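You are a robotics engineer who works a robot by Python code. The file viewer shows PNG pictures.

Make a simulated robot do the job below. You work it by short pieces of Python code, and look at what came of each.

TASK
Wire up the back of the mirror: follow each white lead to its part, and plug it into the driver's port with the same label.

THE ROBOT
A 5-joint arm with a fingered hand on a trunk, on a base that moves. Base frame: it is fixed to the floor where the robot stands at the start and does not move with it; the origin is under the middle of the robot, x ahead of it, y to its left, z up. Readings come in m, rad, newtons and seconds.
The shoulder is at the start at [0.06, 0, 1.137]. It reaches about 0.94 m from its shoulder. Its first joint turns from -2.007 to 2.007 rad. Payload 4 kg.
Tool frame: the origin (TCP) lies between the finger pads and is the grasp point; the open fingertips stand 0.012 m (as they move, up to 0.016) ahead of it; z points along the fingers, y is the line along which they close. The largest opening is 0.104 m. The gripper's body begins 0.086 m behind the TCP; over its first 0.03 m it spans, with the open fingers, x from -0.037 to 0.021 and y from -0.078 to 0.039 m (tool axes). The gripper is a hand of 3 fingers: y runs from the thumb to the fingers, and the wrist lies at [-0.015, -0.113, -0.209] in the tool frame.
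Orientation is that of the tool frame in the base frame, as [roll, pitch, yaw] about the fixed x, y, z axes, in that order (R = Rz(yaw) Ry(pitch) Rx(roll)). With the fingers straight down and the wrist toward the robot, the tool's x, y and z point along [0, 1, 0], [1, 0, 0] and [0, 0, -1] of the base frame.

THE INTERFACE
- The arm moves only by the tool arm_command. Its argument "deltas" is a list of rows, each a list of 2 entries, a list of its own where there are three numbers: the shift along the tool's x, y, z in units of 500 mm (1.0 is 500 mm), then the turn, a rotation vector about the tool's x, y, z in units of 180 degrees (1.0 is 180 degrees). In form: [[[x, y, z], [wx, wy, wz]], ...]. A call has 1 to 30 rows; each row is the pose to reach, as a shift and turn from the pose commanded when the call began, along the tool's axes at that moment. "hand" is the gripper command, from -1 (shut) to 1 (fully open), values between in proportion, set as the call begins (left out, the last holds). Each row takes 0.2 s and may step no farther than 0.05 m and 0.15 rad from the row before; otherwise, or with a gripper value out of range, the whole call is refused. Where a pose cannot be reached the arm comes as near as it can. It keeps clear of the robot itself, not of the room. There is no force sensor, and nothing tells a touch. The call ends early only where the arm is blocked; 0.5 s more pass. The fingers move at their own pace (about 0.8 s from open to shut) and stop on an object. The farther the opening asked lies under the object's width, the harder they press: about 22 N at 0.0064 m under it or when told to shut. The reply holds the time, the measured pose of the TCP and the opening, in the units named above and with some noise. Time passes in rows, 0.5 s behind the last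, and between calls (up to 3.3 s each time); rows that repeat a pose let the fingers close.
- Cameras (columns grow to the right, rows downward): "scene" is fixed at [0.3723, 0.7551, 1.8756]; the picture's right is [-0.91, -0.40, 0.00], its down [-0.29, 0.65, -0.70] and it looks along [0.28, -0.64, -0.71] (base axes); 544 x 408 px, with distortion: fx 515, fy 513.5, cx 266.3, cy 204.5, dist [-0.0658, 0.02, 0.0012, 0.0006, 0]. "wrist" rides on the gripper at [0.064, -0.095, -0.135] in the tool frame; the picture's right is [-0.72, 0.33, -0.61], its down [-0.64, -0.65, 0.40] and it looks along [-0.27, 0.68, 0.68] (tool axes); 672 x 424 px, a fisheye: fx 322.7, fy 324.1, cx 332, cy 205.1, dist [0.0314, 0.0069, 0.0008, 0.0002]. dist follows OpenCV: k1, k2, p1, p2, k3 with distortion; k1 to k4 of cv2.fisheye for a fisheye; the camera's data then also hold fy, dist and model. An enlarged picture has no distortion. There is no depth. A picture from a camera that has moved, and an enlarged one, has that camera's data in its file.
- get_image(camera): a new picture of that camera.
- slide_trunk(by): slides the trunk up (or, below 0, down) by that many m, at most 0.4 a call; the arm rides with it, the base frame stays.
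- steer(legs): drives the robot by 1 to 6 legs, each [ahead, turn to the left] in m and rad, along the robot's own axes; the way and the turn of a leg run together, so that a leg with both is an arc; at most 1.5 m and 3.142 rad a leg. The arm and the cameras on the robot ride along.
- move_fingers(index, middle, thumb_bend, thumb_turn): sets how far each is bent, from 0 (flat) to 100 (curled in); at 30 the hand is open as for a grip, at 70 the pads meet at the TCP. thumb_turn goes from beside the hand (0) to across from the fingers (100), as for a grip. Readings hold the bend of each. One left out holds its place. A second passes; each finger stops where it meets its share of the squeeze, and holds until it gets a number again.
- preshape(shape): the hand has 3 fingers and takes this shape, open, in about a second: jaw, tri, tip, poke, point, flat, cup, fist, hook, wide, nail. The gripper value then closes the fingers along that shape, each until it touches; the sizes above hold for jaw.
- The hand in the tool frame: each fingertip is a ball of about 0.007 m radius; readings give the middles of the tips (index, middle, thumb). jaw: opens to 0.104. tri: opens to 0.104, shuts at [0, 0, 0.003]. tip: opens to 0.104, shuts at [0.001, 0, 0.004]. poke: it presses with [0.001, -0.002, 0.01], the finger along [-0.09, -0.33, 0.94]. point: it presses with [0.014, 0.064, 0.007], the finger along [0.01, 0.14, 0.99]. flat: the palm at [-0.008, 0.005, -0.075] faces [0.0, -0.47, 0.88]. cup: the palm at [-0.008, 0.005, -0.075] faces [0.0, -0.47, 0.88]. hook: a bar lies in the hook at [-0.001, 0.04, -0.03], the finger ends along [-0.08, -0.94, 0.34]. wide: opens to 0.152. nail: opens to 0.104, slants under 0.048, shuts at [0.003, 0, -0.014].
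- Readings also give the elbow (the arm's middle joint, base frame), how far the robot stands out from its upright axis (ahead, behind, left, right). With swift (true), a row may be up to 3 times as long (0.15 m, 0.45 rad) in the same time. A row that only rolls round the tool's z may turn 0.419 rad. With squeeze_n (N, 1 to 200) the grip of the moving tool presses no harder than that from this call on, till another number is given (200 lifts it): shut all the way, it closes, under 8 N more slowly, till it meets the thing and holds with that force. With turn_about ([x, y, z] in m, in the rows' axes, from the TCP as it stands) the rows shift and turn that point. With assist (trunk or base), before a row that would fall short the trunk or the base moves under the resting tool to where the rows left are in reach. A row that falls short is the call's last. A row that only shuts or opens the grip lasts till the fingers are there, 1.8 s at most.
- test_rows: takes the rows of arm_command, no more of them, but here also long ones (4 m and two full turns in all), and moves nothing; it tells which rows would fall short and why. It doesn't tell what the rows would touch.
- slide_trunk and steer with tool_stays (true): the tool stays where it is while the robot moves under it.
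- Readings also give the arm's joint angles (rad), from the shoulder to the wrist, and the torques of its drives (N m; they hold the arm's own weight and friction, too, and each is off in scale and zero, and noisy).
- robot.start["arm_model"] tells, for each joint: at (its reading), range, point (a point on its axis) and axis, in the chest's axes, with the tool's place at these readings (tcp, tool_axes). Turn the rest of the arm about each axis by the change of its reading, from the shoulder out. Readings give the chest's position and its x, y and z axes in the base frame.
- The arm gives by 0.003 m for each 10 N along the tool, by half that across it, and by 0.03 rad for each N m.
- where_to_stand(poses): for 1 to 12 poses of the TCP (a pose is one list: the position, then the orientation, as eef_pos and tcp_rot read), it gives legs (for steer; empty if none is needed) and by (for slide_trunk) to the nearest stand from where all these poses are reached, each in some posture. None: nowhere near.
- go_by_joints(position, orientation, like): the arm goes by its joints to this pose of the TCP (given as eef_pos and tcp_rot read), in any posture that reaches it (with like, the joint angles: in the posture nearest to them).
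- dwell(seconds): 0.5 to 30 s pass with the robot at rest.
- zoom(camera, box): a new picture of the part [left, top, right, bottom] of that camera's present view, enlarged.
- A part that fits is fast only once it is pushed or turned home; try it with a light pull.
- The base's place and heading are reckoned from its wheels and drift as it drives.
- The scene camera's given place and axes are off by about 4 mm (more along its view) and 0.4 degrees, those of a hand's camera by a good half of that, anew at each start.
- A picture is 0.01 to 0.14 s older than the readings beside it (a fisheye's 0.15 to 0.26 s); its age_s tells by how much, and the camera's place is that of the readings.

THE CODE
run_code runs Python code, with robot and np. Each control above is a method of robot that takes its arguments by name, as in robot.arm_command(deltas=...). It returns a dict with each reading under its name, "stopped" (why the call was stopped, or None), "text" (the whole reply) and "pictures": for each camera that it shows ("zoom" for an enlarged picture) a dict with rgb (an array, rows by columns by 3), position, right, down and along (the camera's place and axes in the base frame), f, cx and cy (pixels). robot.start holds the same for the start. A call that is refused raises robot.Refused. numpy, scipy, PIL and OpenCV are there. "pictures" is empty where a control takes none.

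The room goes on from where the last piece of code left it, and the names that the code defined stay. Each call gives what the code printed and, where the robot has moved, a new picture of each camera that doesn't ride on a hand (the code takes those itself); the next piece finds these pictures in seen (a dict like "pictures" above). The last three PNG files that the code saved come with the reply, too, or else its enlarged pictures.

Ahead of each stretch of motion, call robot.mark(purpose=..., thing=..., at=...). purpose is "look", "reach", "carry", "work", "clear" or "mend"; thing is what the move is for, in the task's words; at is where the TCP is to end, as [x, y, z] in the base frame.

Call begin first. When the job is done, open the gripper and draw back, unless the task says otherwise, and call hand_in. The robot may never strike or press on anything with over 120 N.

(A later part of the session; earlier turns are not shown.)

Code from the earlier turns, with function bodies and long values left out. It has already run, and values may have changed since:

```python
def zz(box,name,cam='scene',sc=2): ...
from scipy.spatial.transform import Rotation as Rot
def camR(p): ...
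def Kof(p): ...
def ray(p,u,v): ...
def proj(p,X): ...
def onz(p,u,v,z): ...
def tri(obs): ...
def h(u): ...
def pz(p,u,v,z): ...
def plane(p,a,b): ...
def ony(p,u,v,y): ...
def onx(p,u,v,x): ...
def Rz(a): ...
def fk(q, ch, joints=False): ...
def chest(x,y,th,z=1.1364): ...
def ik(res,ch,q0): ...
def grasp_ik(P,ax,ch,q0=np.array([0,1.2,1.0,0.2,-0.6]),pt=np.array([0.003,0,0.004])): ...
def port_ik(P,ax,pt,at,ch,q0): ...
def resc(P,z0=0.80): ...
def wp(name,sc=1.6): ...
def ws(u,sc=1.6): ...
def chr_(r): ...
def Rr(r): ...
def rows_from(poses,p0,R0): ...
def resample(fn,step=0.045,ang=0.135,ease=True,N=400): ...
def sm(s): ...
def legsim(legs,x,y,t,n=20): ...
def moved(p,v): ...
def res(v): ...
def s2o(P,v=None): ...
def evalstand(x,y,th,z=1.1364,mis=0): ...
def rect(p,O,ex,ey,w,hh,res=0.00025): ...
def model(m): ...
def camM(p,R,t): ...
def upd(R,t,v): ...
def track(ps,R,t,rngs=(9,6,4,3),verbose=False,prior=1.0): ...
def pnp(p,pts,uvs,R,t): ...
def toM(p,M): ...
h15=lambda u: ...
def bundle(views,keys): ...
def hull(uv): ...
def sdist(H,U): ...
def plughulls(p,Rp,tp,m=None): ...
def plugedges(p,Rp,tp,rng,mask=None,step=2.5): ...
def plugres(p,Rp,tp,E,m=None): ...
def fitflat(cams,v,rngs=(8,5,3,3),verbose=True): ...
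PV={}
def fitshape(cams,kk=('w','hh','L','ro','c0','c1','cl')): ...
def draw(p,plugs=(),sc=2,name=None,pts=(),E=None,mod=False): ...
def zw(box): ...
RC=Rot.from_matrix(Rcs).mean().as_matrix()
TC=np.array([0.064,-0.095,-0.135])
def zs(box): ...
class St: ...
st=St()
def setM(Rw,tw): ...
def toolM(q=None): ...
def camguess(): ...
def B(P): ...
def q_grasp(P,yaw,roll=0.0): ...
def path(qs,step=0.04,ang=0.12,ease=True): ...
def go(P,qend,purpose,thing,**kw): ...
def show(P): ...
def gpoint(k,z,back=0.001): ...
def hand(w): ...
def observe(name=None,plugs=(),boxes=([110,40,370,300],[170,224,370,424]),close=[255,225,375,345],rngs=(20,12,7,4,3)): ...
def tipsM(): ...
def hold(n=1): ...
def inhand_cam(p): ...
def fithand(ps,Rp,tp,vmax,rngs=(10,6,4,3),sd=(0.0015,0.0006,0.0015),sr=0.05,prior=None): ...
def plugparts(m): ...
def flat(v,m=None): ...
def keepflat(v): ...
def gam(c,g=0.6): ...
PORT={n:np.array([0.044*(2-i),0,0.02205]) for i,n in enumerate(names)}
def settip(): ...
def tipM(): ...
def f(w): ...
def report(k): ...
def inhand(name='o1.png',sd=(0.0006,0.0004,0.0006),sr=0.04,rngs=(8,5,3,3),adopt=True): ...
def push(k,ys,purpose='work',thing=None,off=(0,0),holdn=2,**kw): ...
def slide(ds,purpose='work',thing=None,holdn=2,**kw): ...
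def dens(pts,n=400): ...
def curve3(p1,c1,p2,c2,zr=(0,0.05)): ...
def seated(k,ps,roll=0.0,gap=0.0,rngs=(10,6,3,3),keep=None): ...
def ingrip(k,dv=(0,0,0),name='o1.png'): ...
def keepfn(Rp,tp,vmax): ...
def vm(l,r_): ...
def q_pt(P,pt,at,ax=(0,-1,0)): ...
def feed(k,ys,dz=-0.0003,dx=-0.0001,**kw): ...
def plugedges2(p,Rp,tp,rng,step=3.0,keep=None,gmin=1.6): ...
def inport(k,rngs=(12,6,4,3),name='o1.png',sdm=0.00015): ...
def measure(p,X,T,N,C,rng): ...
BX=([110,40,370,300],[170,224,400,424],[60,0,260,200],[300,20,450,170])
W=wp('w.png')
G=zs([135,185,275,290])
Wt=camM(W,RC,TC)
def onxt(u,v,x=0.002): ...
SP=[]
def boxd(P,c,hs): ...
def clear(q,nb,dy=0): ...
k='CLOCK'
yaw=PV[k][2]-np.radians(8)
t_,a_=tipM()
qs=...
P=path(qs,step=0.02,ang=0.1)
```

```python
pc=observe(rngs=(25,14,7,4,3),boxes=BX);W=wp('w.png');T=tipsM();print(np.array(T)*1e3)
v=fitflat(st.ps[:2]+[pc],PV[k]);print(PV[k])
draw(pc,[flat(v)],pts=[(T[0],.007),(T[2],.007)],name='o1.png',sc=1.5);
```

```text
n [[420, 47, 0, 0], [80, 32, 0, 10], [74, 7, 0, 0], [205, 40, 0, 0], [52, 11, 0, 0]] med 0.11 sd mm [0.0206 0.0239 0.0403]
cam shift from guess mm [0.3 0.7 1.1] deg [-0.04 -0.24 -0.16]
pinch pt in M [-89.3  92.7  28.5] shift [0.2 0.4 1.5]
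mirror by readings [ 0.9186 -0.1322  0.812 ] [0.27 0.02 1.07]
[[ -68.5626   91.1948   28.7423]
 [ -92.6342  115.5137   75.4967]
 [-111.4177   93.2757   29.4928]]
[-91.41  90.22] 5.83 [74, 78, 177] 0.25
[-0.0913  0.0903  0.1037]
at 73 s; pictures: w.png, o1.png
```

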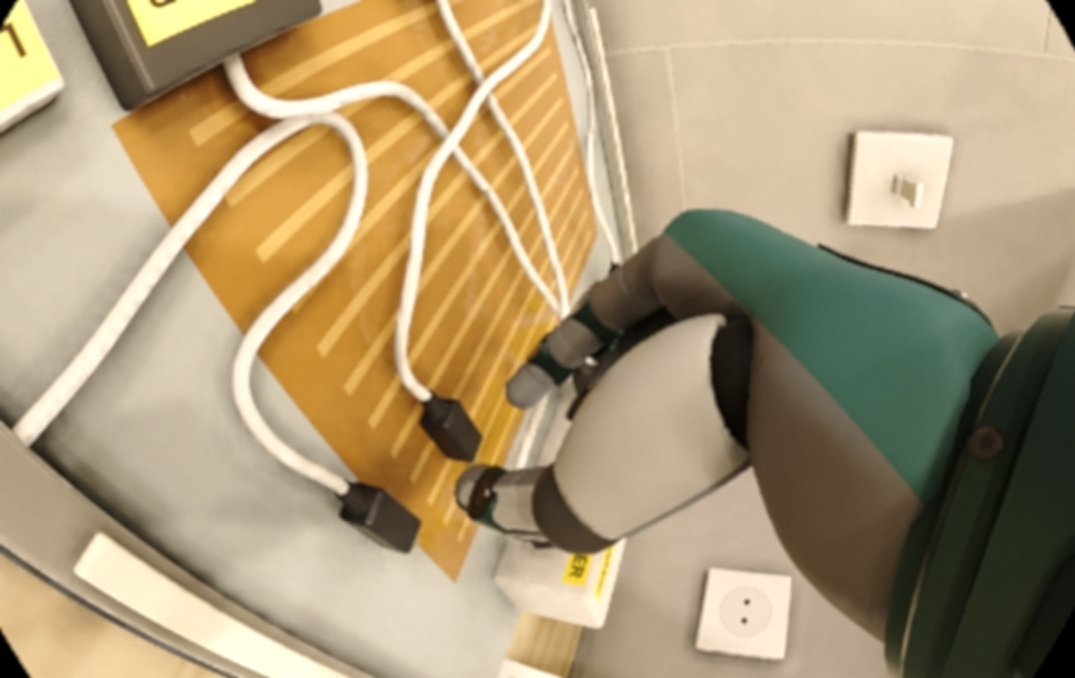

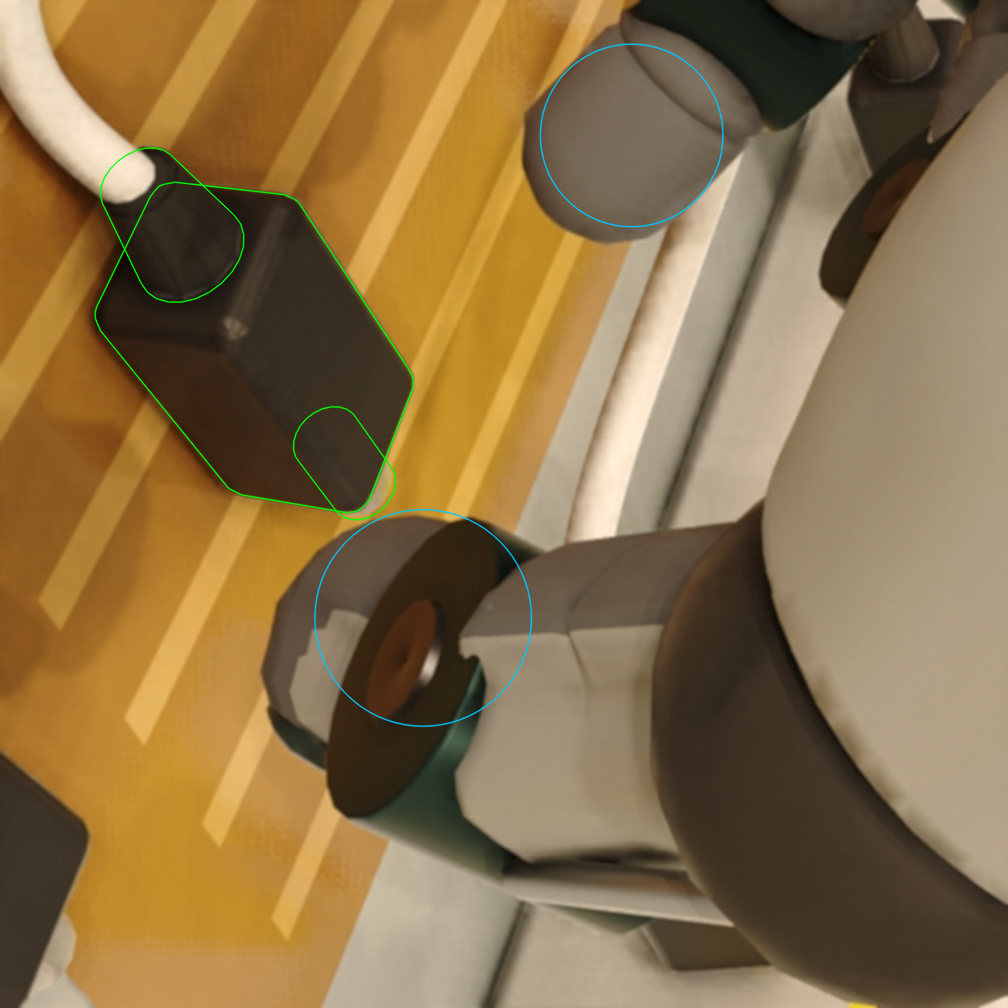

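```python
PV[k]=v
q2=q_grasp(gpoint(k,0.0089,0.002)+[0.0025,0,0],yaw)
P=path([q2],step=0.011);show(P)
r=go(P+P[-1:]*2,q2,'reach','CLOCK plug')
pc=observe(rngs=(12,7,4,3),boxes=BX);T=tipsM();print(np.array(T)*1e3)
v=fitflat([pc],PV[k])
draw(pc,[flat(PV[k])],pts=[(T[0],.007),(T[2],.007)],name='o1.png',sc=1.5);
```

```text
[[-89.1  94.8  26.2]
 [-89.   94.6  16.8]
 [-89.   94.5  12.1]]
rows 5 stopped None [] dpos mm [-0.  -0.3  0.6] dq [ 0.002 -0.     0.001 -0.005  0.006] w 0.0281 [58.0, 93.0, 59.0, 100.0] [[-0.0006, 0.0208, 0.0043], [-0.0089, -0.004, -0.0474], [-0.0008, -0.0221, 0.0033]] tq [ -0.54 -19.57  -4.63  -0.75   0.09] chest z 1.0625
n [[278, 28, 0, 0], [43, 33, 0, 15], [37, 7, 0, 0], [221, 40, 0, 0], [34, 1, 0, 0]] med 0.11 sd mm [0.0217 0.0231 0.0367]
cam shift from guess mm [-0.1  0.6 -0.2] deg [ 0.08 -0.27 -0.18]
pinch pt in M [-89.3  92.7   8.9] shift [-0.2  0.4  0. ]
mirror by readings [ 0.9174 -0.1322  0.812 ] [0.12 0.25 1.19]
[[ -68.5264   91.1821    9.1449]
 [ -92.6105  115.4935   55.8967]
 [-111.381    93.2789    9.8762]]
[-91.44  90.24] 6.04 [125] 0.37
at 74 s; pictures: scene, o1.png
```

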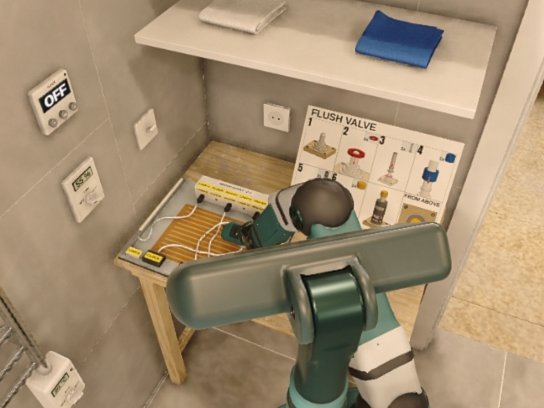

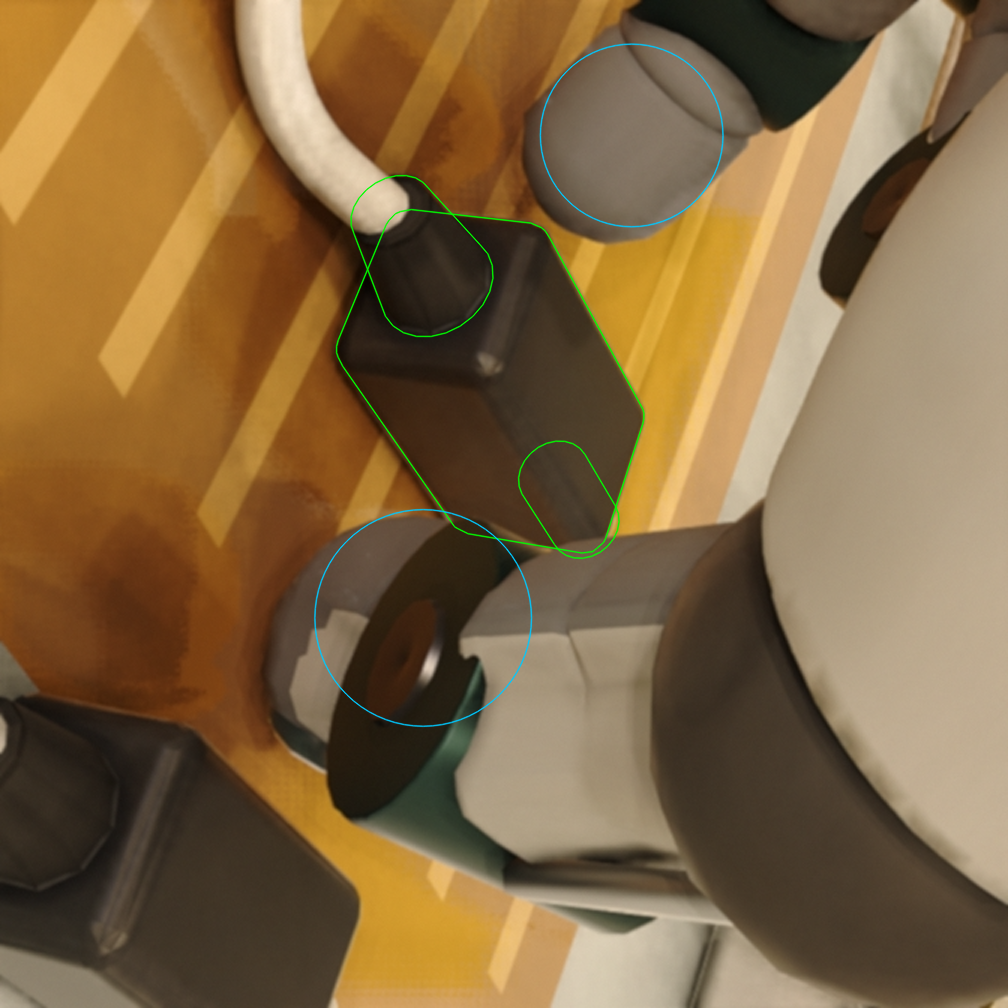

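```python
r=go(hold(1),st.qc,'reach','CLOCK plug',hand=-1.0)
pc=observe(rngs=(12,7,4,3),boxes=BX);ingrip(k)
```

```text
rows 1 stopped None [] dpos mm [-0.1 -0.3  0.6] dq [ 0.002 -0.     0.001 -0.005  0.006] w 0.0071 [69.0, 97.0, 65.0, 100.0] [[0.0014, 0.0072, 0.0035], [-0.0091, -0.0028, -0.0529], [-0.0005, -0.0131, 0.0017]] tq [ -0.67 -19.22  -4.99  -0.71   0.08] chest z 1.0625
n [[276, 24, 0, 0], [47, 32, 0, 18], [37, 7, 0, 0], [221, 40, 0, 0], [40, 5, 0, 0]] med 0.12 sd mm [0.0217 0.0231 0.036 ]
cam shift from guess mm [-0.1  0.2 -0. ] deg [-0.01 -0.03 -0.  ]
pinch pt in M [-89.4  92.8   9. ] shift [-0.1  0.2  0.1]
mirror by readings [ 0.9174 -0.1324  0.812 ] [0.14 0.27 1.19]
flat plug in tool [-0.6998 -1.9605  7.6136]
at 76 s; pictures: scene, o1.png
```

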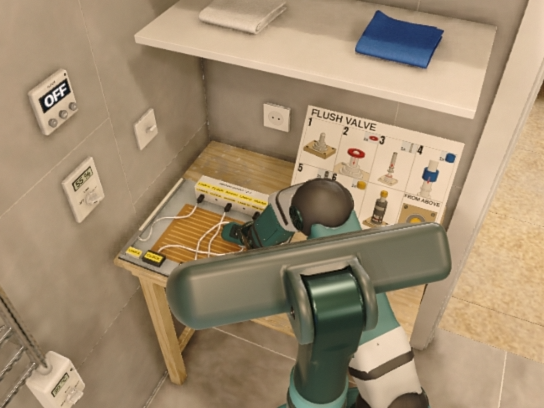

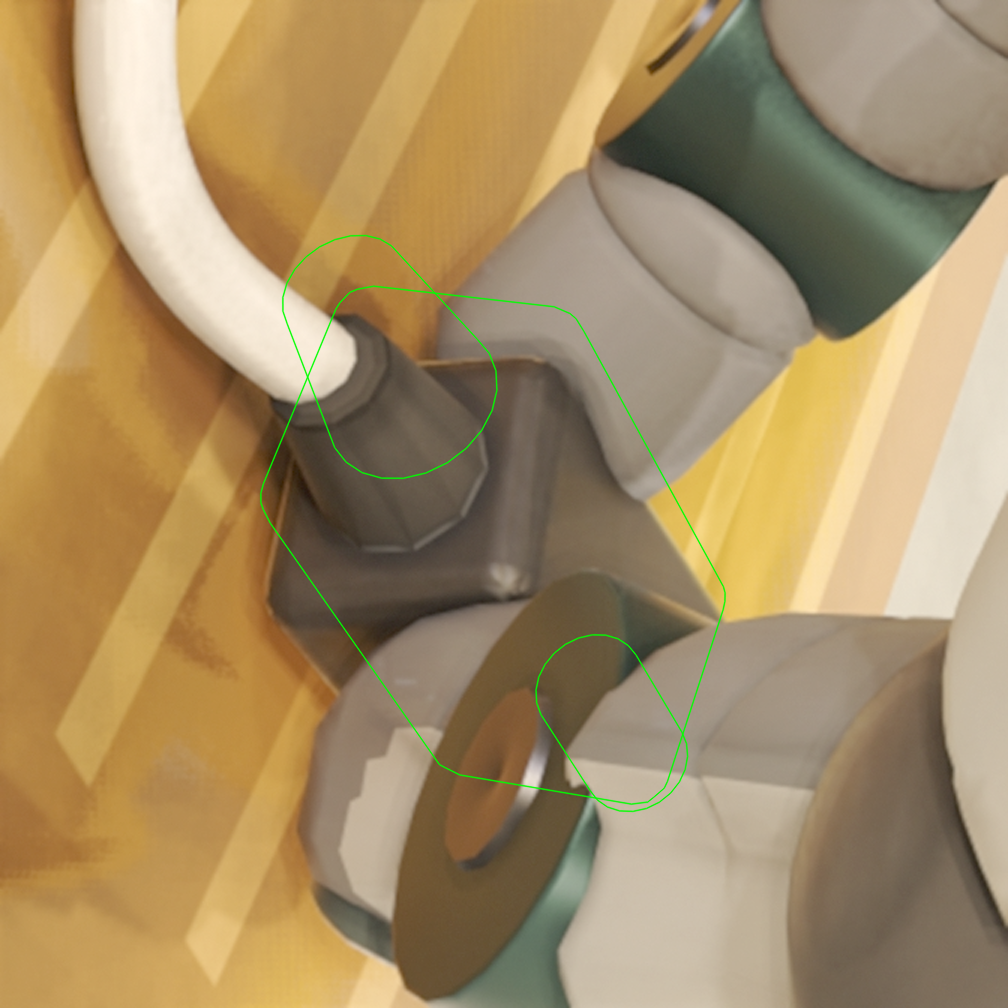

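```python
Rp0,tp0=st.Rp.copy(),st.tp.copy()
st.Rp=st.Rp@Rot.from_rotvec([0,np.radians(10),0]).as_matrix();st.tp=st.tp+[-0.001,-0.003,-0.0005];settip()
VMAX2n=vm(690,615)
inhand(rngs=(30,20,12,8,5,3),sd=(0.0012,0.0015,0.0012),sr=0.1);print(st.tp*1e3,np.degrees(Rot.from_matrix(Rp0.T@st.Rp).as_rotvec()),tipM())
for ay in (0,2,4):
    q2=q_pt(PORT[k]+[0,-0.0095,0],st.tip,st.ax,[np.radians(ay),-1,0]);p2,R2=toolM(q2);print(ay,'roll',round(np.degrees(np.arcsin(R2[2,1]))),'cam',((p2+R2@TC)*1e3).round(),clear(q2,'SENSOR'),clear(q2,'SENSOR',-0.008))
```

```text
edges [134] med px 0.31 moved mm [-0.42  0.26  0.27] deg (pitch,roll,yaw) [-1.53  0.52  2.08]
tip moved in hand [-0.56  1.17 -0.18]
[-2.1873 -5.2351  7.4238] [-1.3487 10.5144  2.2116] (array([-0.0915,  0.067 ,  0.0079]), array([ 0.1418, -0.9897,  0.0199]))
0 roll 19 cam [-42. 162.  77.] [22, 16, 13, 25, 36, 64] [15, 9, 9, 24, 34, 62]
2 roll 14 cam [-43. 159.  84.] [21, 16, 14, 27, 38, 66] [13, 8, 10, 26, 35, 64]
4 roll 9 cam [-44. 156.  90.] [20, 15, 15, 28, 39, 67] [12, 7, 10, 27, 37, 65]
at 76 s; pictures: o1.png
```

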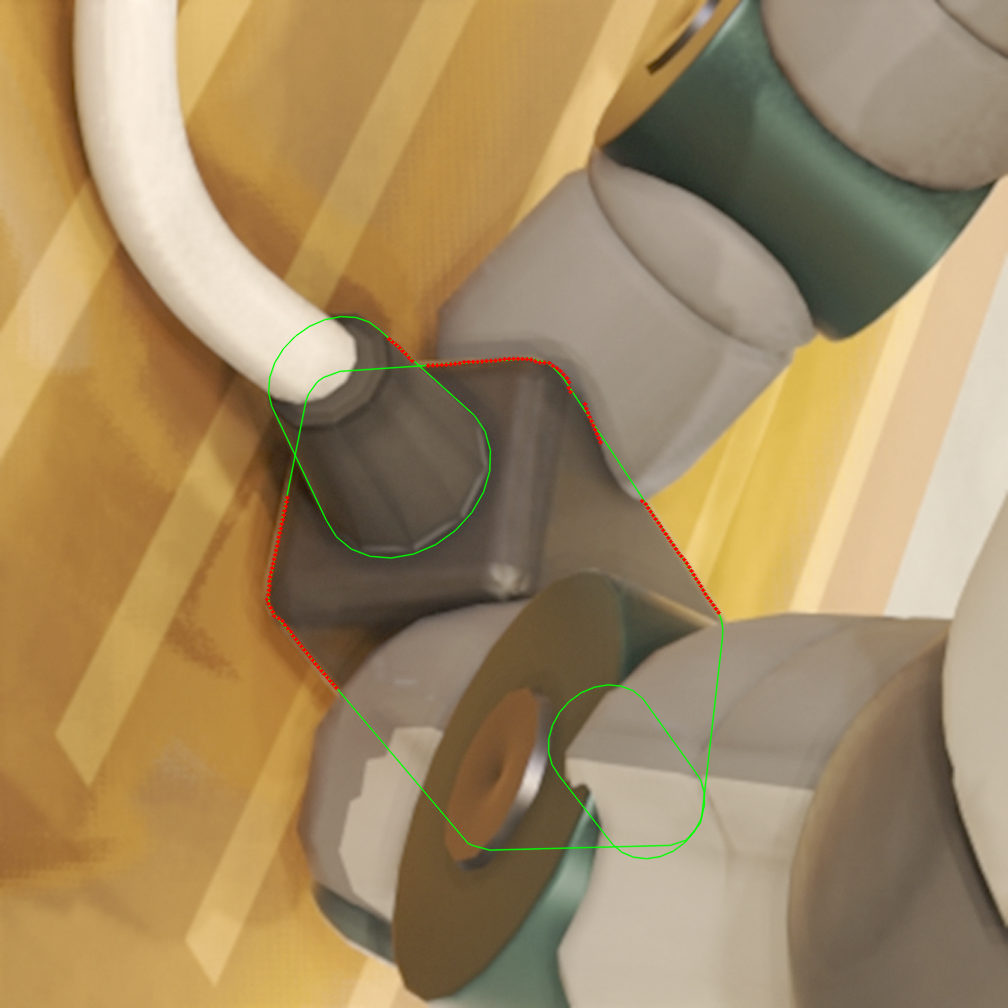

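```python
t0,a0=tipM();a1=np.array([np.radians(1.5),-1,0])
goal=PORT[k]+[0,0.007,0]
qs=[q_pt(t0+[0.003,0,0.022],st.tip,st.ax,a0),q_pt([-0.055,0.060,0.049],st.tip,st.ax,0.8*a0+0.2*a1),q_pt([0.012,0.044,0.050],st.tip,st.ax,0.3*a0+0.7*a1),q_pt([0.040,0.021,0.033],st.tip,st.ax,a1),q_pt(goal,st.tip,st.ax,a1)]
P=path(qs,step=0.022);show(P)
r=go(P+P[-1:]*2,qs[-1],'carry','CLOCK plug to the CLOCK port')
W=wp('w.png')
```

```text
[[-87.6  94.1  24.9]
 [-76.9  94.4  38.9]
 [-59.1  89.8  49.8]
 [-40.4  85.4  58.8]
 [-19.5  81.9  60.9]
 [  1.3  77.6  58.8]
 [ 20.   68.5  54.6]
 [ 35.1  56.9  45.1]
 [ 47.1  42.4  35.7]
 [ 47.8  34.6  28.6]]
rows 12 stopped None [] dpos mm [-0.5  1.5 -2.2] dq [ 0.001  0.001  0.006 -0.01   0.001] w 0.0072 [68.0, 100.0, 64.0, 100.0] [[0.0014, 0.0072, 0.0035], [-0.0093, -0.0033, -0.0578], [0.0009, -0.0132, 0.002]] tq [ -0.44 -23.69  -6.01  -0.99   0.08] chest z 1.0625
at 79 s; pictures: scene, w.png
```

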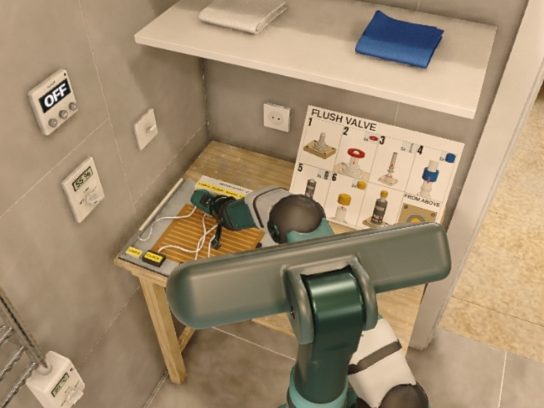

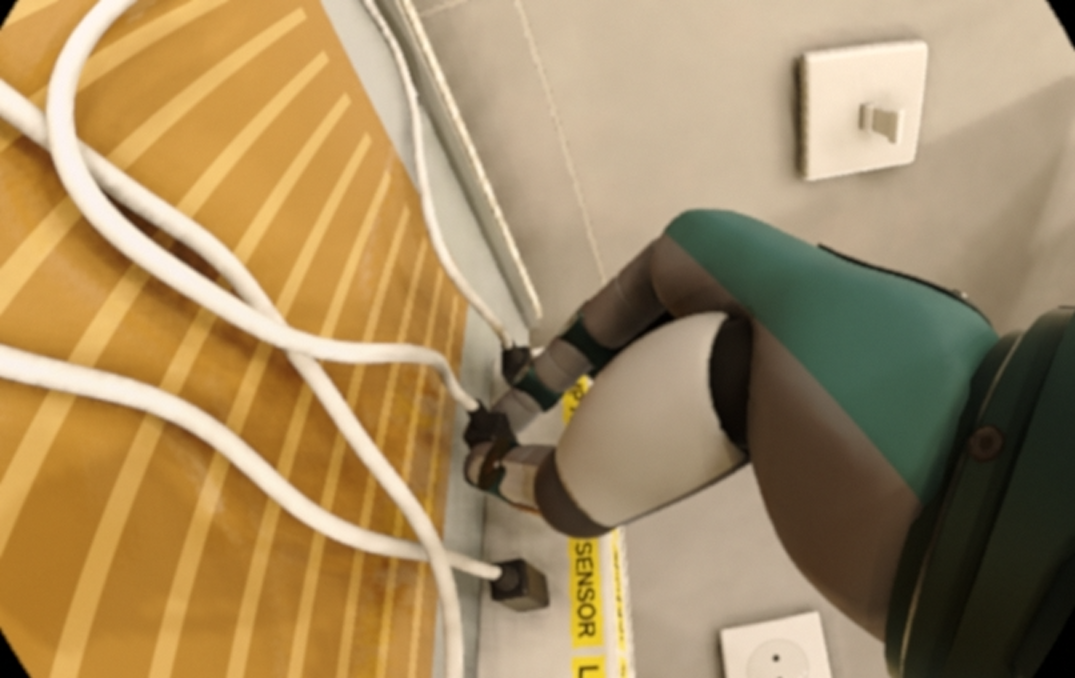

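```python
st.filled=['SENSOR','LAMP A','HEATER','CLOCK']
pc=observe(rngs=(20,12,7,4,3),boxes=BX);inhand(rngs=(30,20,12,8,5,3),sd=(0.0015,0.002,0.0015),sr=0.1);report(k);print(st.tp*1e3)
```

```text
n [[182, 32, 0, 4], [87, 21, 7, 37], [150, 24, 0, 0], [0, 0, 0, 0], [20, 11, 0, 7]] med 0.12 sd mm [0.0546 0.0234 0.0335]
cam shift from guess mm [-0.9  1.5 -2.2] deg [-0.17  0.21  0.28]
pinch pt in M [48.  34.2 23.1] shift [-0.4  1.8 -2.2]
mirror by readings [ 0.9177 -0.1339  0.8111] [0.07 0.17 1.02]
edges [146] med px 0.31 moved mm [ 2.08 -1.49 -0.6 ] deg (pitch,roll,yaw) [ 1.2  -7.66 -8.59]
tip moved in hand [ 1.82 -4.87 -0.34]
tip - port mm [-4.43 11.2  -4.13] axis deg x,z [-6.43 -2.56]
[-0.1122 -6.7257  6.8239]
at 79 s; pictures: o1.png
```

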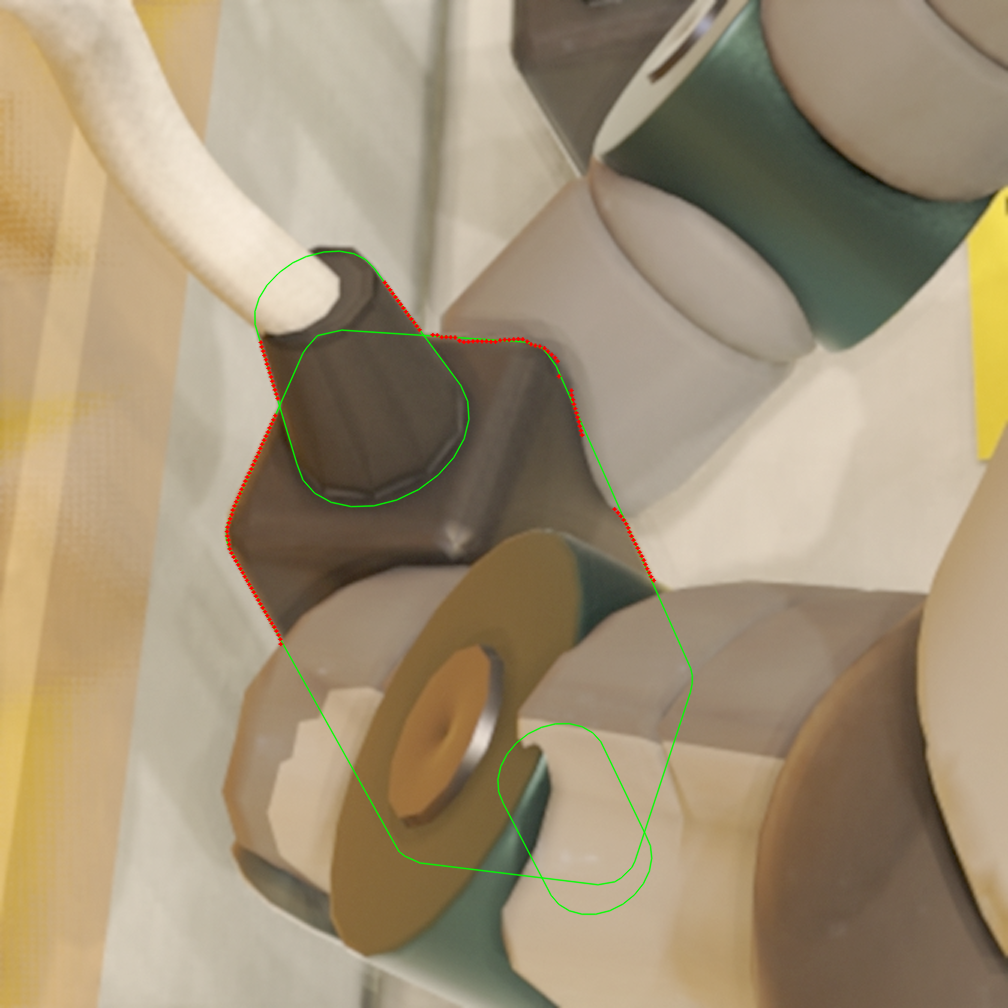

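```python
VMAX2n=vm(635,580)
qe=q_pt(PORT[k]+[-0.0004,0.0035,-0.0004],st.tip,st.ax,[np.radians(1),-1,0]);print(toolM(qe))
t0,a0=tipM();qm=q_pt((t0+PORT[k]+[0,0.0035,0])/2,st.tip,st.ax,(a0+[np.radians(1),-1,0])/2)
P=path([qm,qe],step=0.016,ang=0.1);show(P)
r=go(P+P[-1:]*2,qe,'carry','CLOCK plug to the CLOCK port')
pc=observe(rngs=(20,12,7,4,3),boxes=BX);inhand(rngs=(20,12,6,4,3),sd=(0.001,0.0006,0.001),sr=0.08);report(k);
```

```text
(array([0.0498, 0.0299, 0.0274]), array([[ 0.0261,  0.9995,  0.015 ],
       [ 0.8224, -0.013 , -0.5687],
       [-0.5683,  0.0272, -0.8224]]))
[[48.1 35.3 26.3]
 [48.9 33.6 26.7]
 [49.5 31.3 27.6]
 [49.8 29.9 27.4]]
rows 6 stopped None [] dpos mm [-1.4  0.9 -0.7] dq [ 0.002 -0.001  0.004 -0.004  0.002] w 0.0072 [68.0, 100.0, 64.0, 100.0] [[0.0014, 0.0072, 0.0035], [-0.0093, -0.0033, -0.0578], [0.0009, -0.0132, 0.002]] tq [ -0.65 -24.06  -6.39  -0.84   0.12] chest z 1.0625
n [[176, 40, 0, 2], [57, 25, 6, 39], [135, 8, 0, 0], [2, 10, 0, 0], [10, 12, 0, 9]] med 0.13 sd mm [0.0451 0.0284 0.0366]
cam shift from guess mm [ 0.3 -0.   0.2] deg [ 0.06  0.   -0.05]
pinch pt in M [50.1 27.6 24.2] shift [ 0.2 -0.   0.1]
mirror by readings [ 0.9169 -0.1342  0.8122] [0.09 0.31 1.14]
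edges [147] med px 0.33 moved mm [-0.17  0.31  0.59] deg (pitch,roll,yaw) [-0.41 -0.34 -1.29]
tip moved in hand [-0.29 -0.18  0.44]
tip - port mm [-0.4   2.99 -0.56] axis deg x,z [-0.33  0.38]
at 80 s; pictures: scene, o1.png
```

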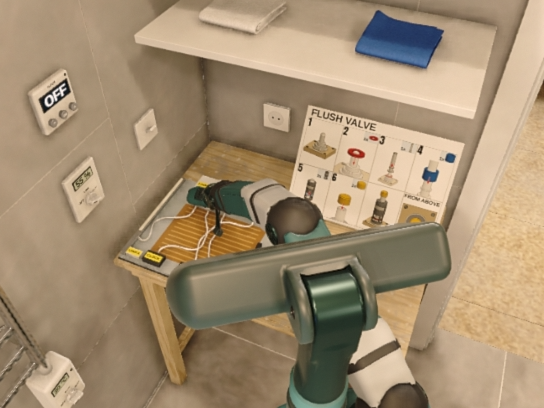

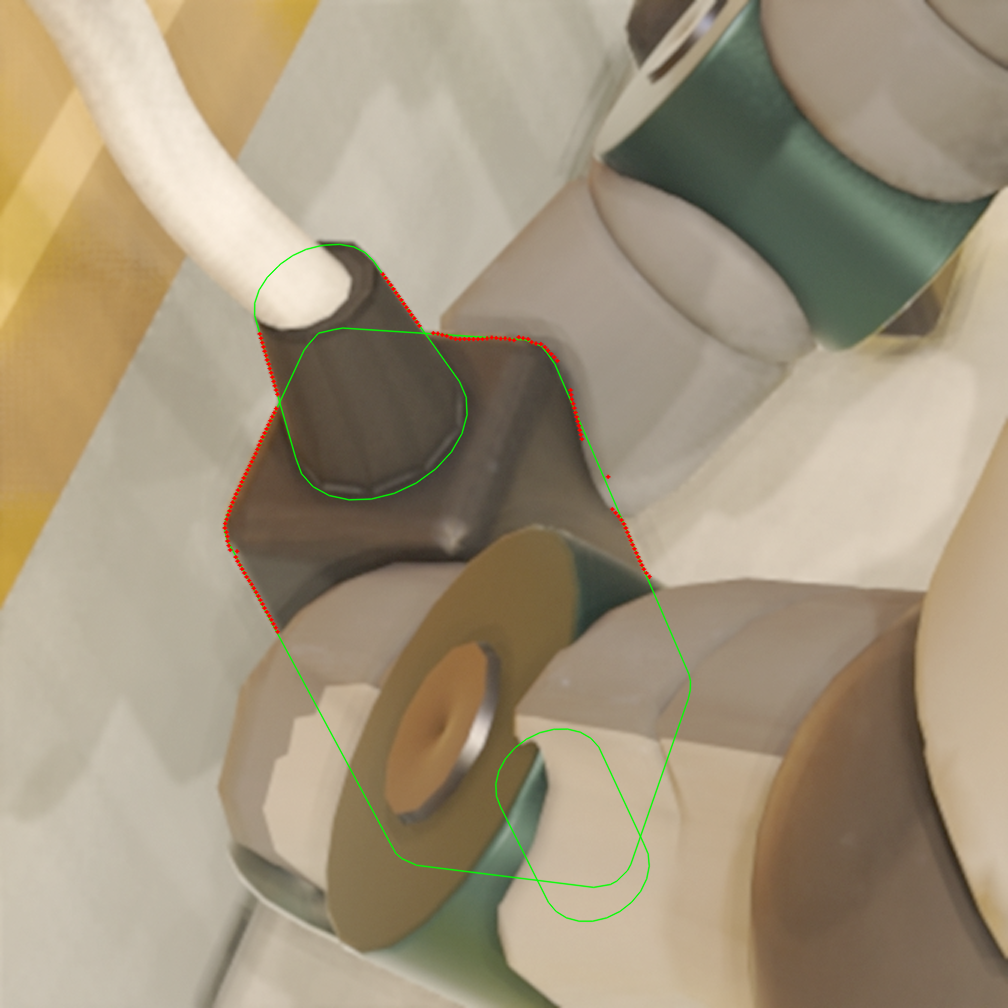

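```python
r=slide([[0.0002,-0.002,0.0002],[0.0002,-0.005,0.0002],[0.0002,-0.0085,0.0002]])
pc=observe(rngs=(20,12,7,4,3),boxes=BX);inhand(rngs=(20,12,6,4,3),sd=(0.001,0.0006,0.001),sr=0.08);report(k);
```

```text
rows 5 stopped None [] dpos mm [-0.1  2.7 -0.8] dq [ 0.001 -0.006  0.015 -0.016  0.005] w 0.0068 [68.0, 100.0, 64.0, 100.0] [[0.0014, 0.0072, 0.0035], [-0.0073, -0.0024, -0.0597], [0.0009, -0.0132, 0.002]] tq [  2.05 -24.71  -7.89  -1.27  -0.1 ] chest z 1.0633
n [[168, 42, 0, 3], [46, 25, 7, 41], [128, 7, 0, 0], [1, 11, 0, 0], [6, 8, 0, 11]] med 0.13 sd mm [0.0457 0.031  0.0412]
cam shift from guess mm [-0.   2.3 -0.5] deg [-0.1  -0.29 -0.  ]
pinch pt in M [50.7 21.2 24.5] shift [0.3 2.1 0.2]
mirror by readings [ 0.9171 -0.1334  0.8133] [0.06 0.13 1.12]
edges [149] med px 0.3 moved mm [0.1  0.04 0.  ] deg (pitch,roll,yaw) [ 0.7   0.64 -0.47]
tip moved in hand [ 0.24 -0.15  0.22]
tip - port mm [ 0.03 -3.31 -0.44] axis deg x,z [-0.83 -0.21]
at 81 s; pictures: scene, o1.png
```

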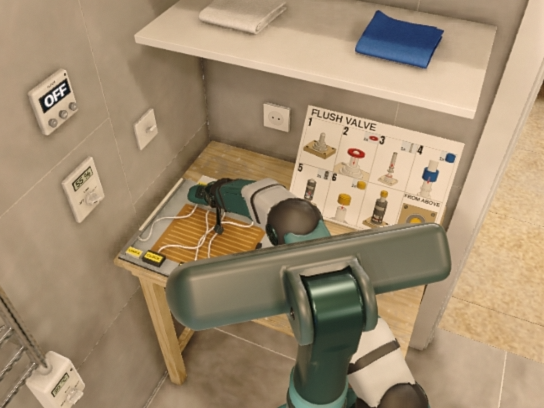

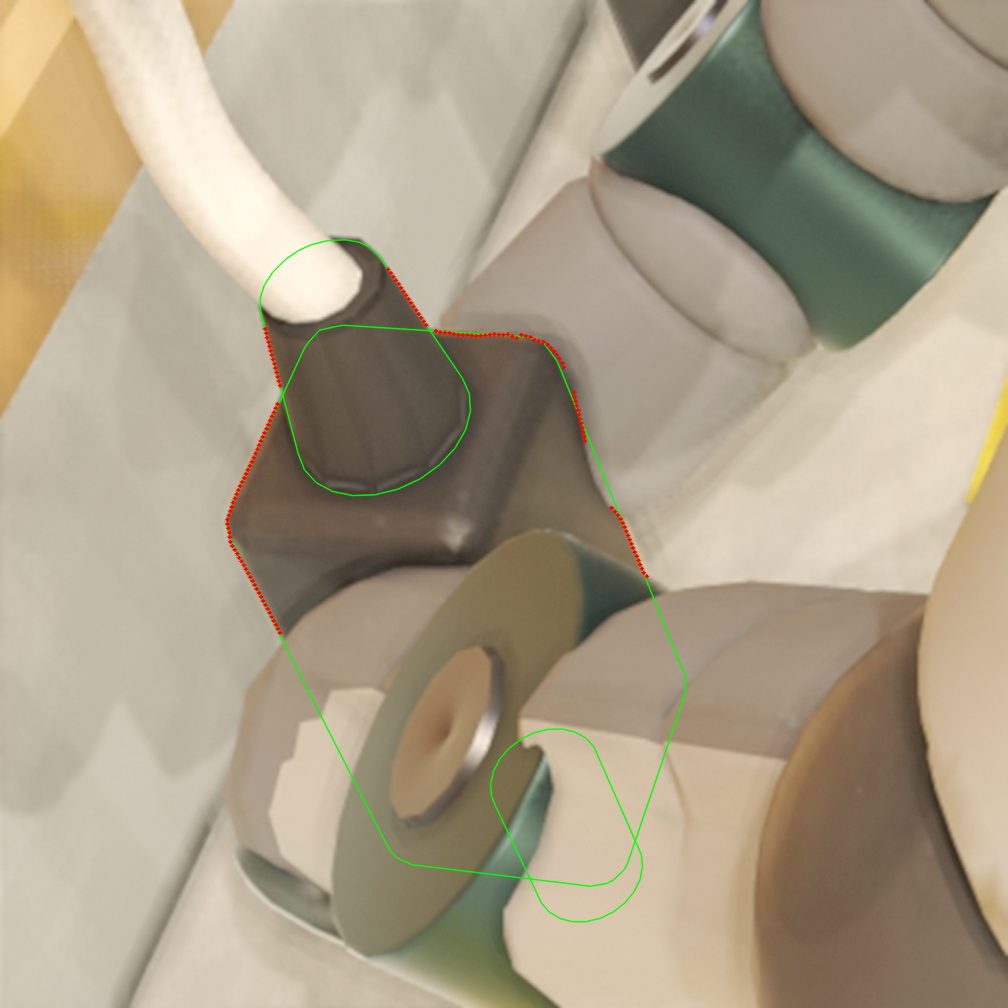

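```python
r=slide([[0,-0.003,0],[-0.0002,-0.006,0],[-0.0003,-0.0085,0.0001],[-0.0003,-0.0102,0.0002]],holdn=3)
pc=observe(rngs=(20,12,7,4,3),boxes=BX);inport(k,rngs=(25,14,8,4,3));
```

```text
rows 7 stopped None [] dpos mm [-1.6  4.7  0.6] dq [-0.004 -0.007  0.015 -0.009  0.004] w 0.0069 [69.0, 100.0, 64.0, 100.0] [[0.0014, 0.0072, 0.0035], [-0.0073, -0.0024, -0.0597], [0.0013, -0.0125, 0.0017]] tq [  6.72 -25.94  -9.41  -1.94  -0.31] chest z 1.0617
n [[157, 41, 0, 1], [35, 21, 10, 32], [132, 7, 0, 0], [1, 13, 0, 0], [4, 6, 0, 10]] med 0.14 sd mm [0.0447 0.0325 0.0413]
cam shift from guess mm [0.6 2.2 1.4] deg [0.24 0.32 0.13]
pinch pt in M [50.9 13.7 24.9] shift [0.5 2.7 0.3]
mirror by readings [ 0.918  -0.1345  0.8116] [0.09 0.08 1.07]
edges 151 0.36 tp [ 1.  -6.4  7. ]
tip - port mm [-0.22 -9.5  -0.4 ] axis deg x,z [-1.87 -0.69]
at 83 s; pictures: scene, o1.png
```

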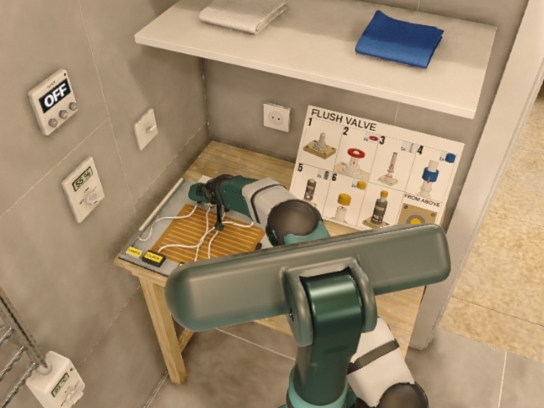

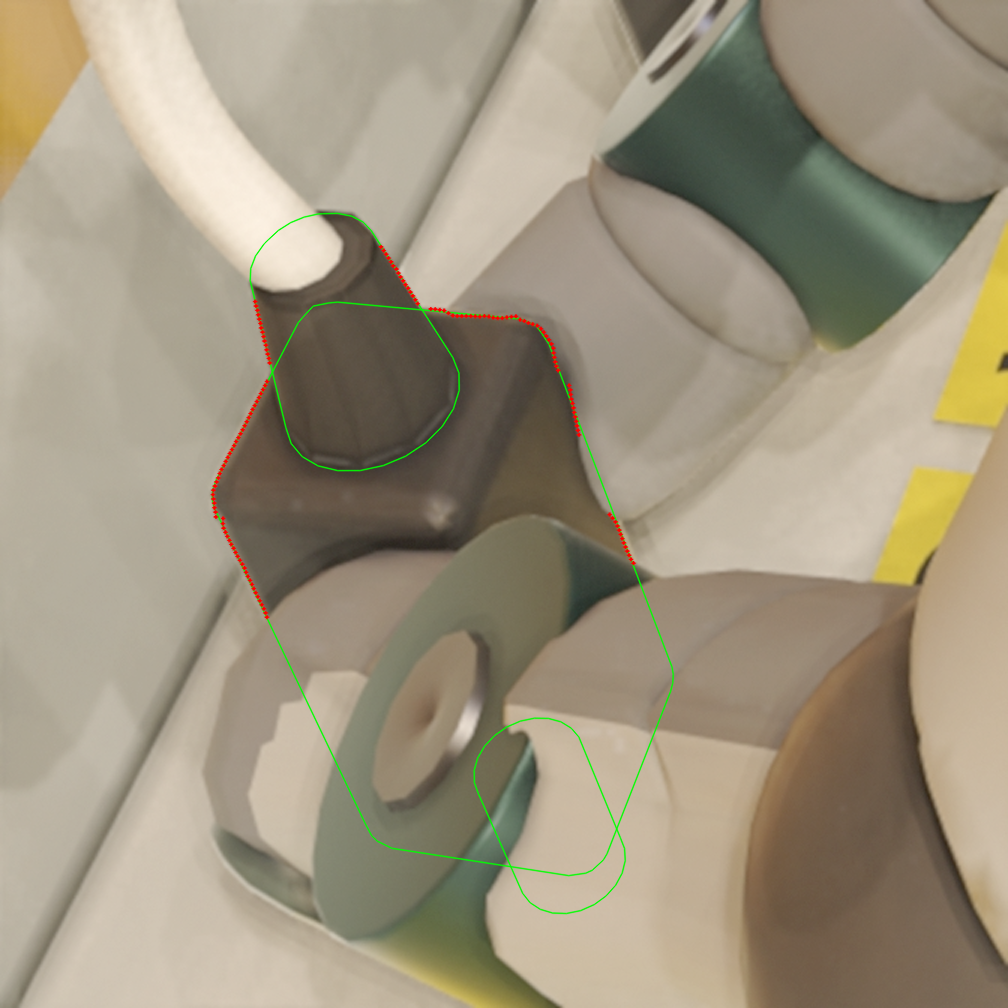

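```python
r=slide([[0,0.004,0],[0,0.0079,0]],thing='CLOCK plug (light pull)')
pc=observe(rngs=(25,14,7,4,3),boxes=BX);inport(k,rngs=(30,18,10,5,3));
W=wp('w.png');G=zs([135,185,275,290]);draw(G,[flat(PV['LAMP B'])],name='g1.png');
```

```text
rows 4 stopped None [] dpos mm [-1.6 -1.6  0.7] dq [ 0.    -0.003  0.005 -0.003 -0.001] w 0.007 [68.0, 100.0, 64.0, 100.0] [[0.0014, 0.0072, 0.0035], [-0.0073, -0.0024, -0.0597], [-0.001, -0.0127, 0.0018]] tq [ -2.29 -25.55  -6.82  -0.79   0.15] chest z 1.0622
n [[159, 40, 0, 3], [36, 23, 11, 33], [128, 7, 0, 0], [2, 11, 0, 0], [4, 6, 0, 12]] med 0.14 sd mm [0.0465 0.0325 0.0427]
cam shift from guess mm [-0.7 -5.9 -0.3] deg [-0.24  0.12 -0.04]
pinch pt in M [50.  15.4 25.1] shift [-0.9 -6.2  0.1]
mirror by readings [ 0.9168 -0.133   0.813 ] [0.16 0.13 1.15]
edges 142 0.27 tp [-0.7 -6.   7.9]
tip - port mm [-0.02 -9.78 -0.52] axis deg x,z [-0.09 -1.67]
at 84 s; pictures: scene, o1.png, w.png, g1.png
```

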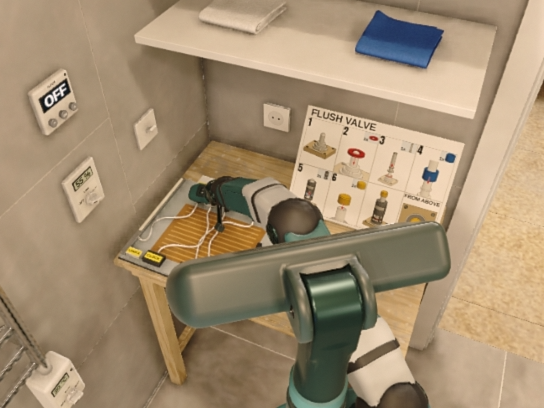

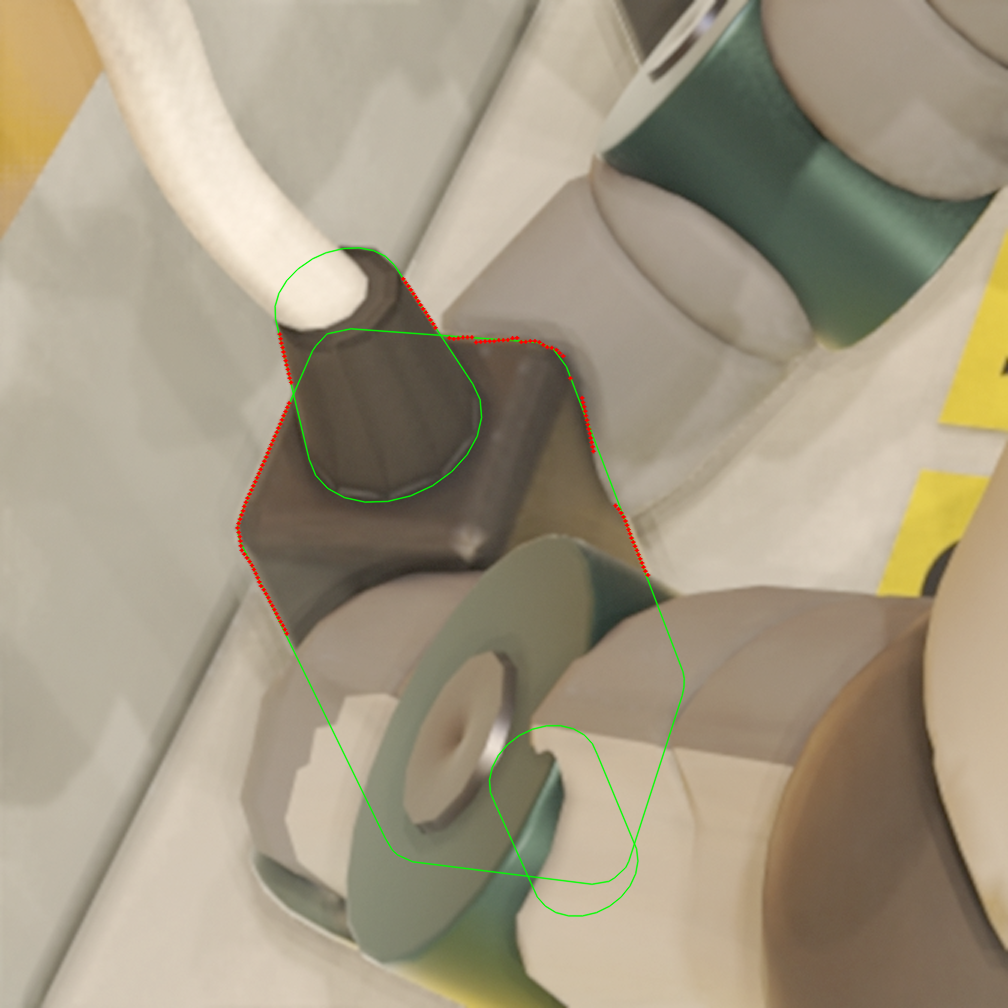

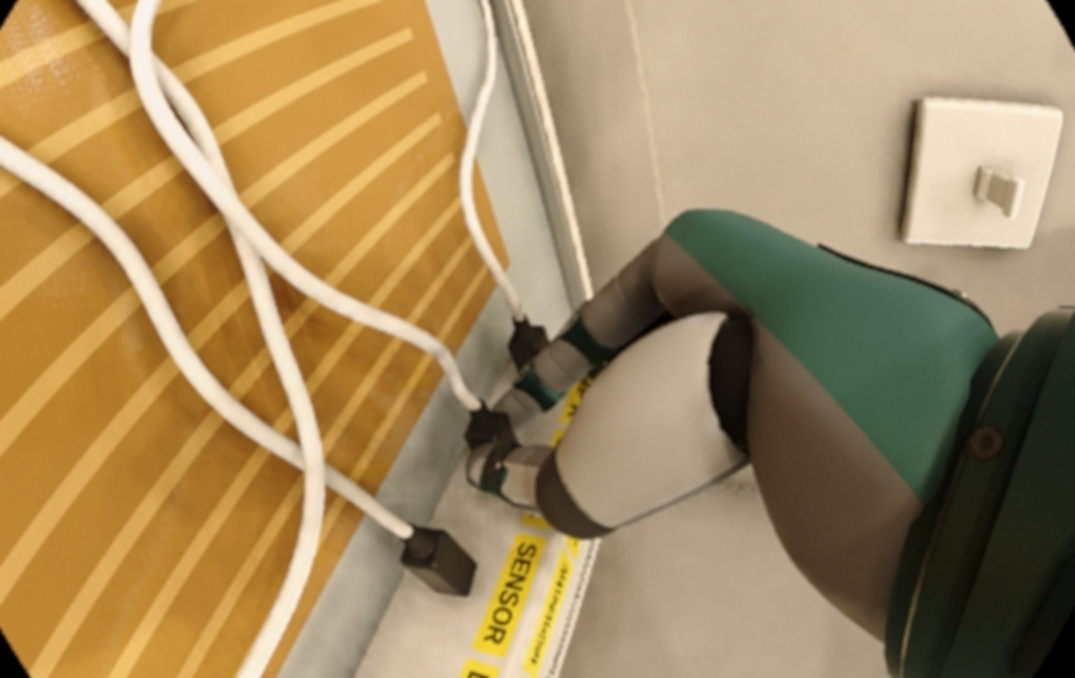

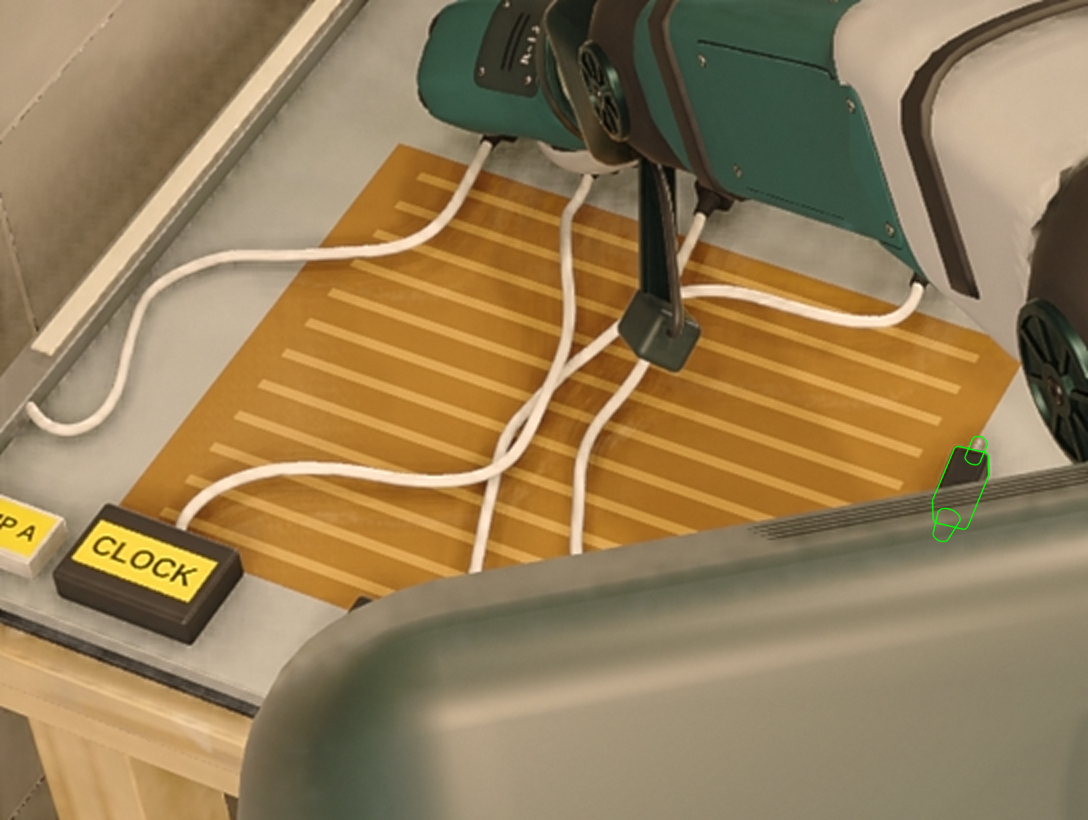

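```python
Wm=camM(W,*st.cam)
c1=h(np.array([(700,293),(740,297),(780,308),(820,318),(860,322),(895,315),(915,295)]))
print(np.array([onz(G,*u,0.022) for u in c1]).round(4)*1e3)
print(curve3(G,h(np.array([(600,340),(685,292),(700,293),(740,297)])),Wm,ws(np.array([(240,240),(258,290),(280,355),(302,410),(315,470),(310,530),(290,595),(250,672)]))))
r=go(hold(1),st.qc,'clear','CLOCK plug (let go)',hand=hand(0.027))
k='LAMP B';yaw=PV[k][2]-np.radians(8)
t_,a_=tipM()
qs=[q_pt(t_+[0,0.014,0.024],st.tip,st.ax,a_),q_grasp([0.015,0.05,0.062],np.radians(-1)),q_grasp([-0.095,0.092,0.056],yaw),q_grasp(gpoint(k,0.027,0.002)+[0.003,0,0],yaw)]
P=path(qs,step=0.028,ang=0.1);show(P);print(qs[-1])
r=go(P+P[-1:]*2,qs[-1],'reach','LAMP B plug')
```

```text
[[-19.7  70.   22. ]
 [-33.5  66.   22. ]
 [-48.9  65.1  22. ]
 [-64.   63.8  22. ]
 [-77.7  59.9  22. ]
 [-87.6  51.9  22. ]
 [-90.   40.5  22. ]]
[[ 13.4  87.2   0.    3.8  36.2]
 [-13.6  70.2  20.1   0.1  22.6]
 [-25.9  80.2  34.9   0.    7.5]
 [-38.9  75.2  33.4   0.1   4. ]]
rows 1 stopped None [] dpos mm [-0.5  1.6  0.1] dq [ 0.    -0.004  0.008 -0.005 -0.001] w 0.0303 [59.0, 95.0, 58.0, 100.0] [[0.0, 0.0216, 0.0046], [-0.0075, -0.0045, -0.05], [0.0001, -0.0216, 0.0035]] tq [ -0.34 -24.01  -6.99  -0.72   0.06] chest z 1.0622
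[[  52.9   25.3   42.1]
 [  40.2   37.8   60.4]
 [  17.5   50.8   65.3]
 [  -6.5   62.4   67.8]
 [ -31.3   71.5   72.1]
 [ -56.6   80.2   73.4]
 [ -81.2   89.    68. ]
 [-101.8   97.2   53.3]
 [-122.1  104.7   37.5]
 [-133.   107.3   30.1]]
[-0.2889  0.6138  2.0704 -0.443  -0.9377]
rows 12 stopped None [] dpos mm [-1.8 -1.1 -0.5] dq [ 0.003  0.002  0.003 -0.007  0.003] w 0.0303 [59.0, 93.0, 58.0, 100.0] [[0.0, 0.0216, 0.0046], [-0.009, -0.0033, -0.0468], [0.0001, -0.0216, 0.0035]] tq [ -0.13 -17.89  -4.12  -0.82   0.02] chest z 1.0622
at 88 s; pictures: scene
```

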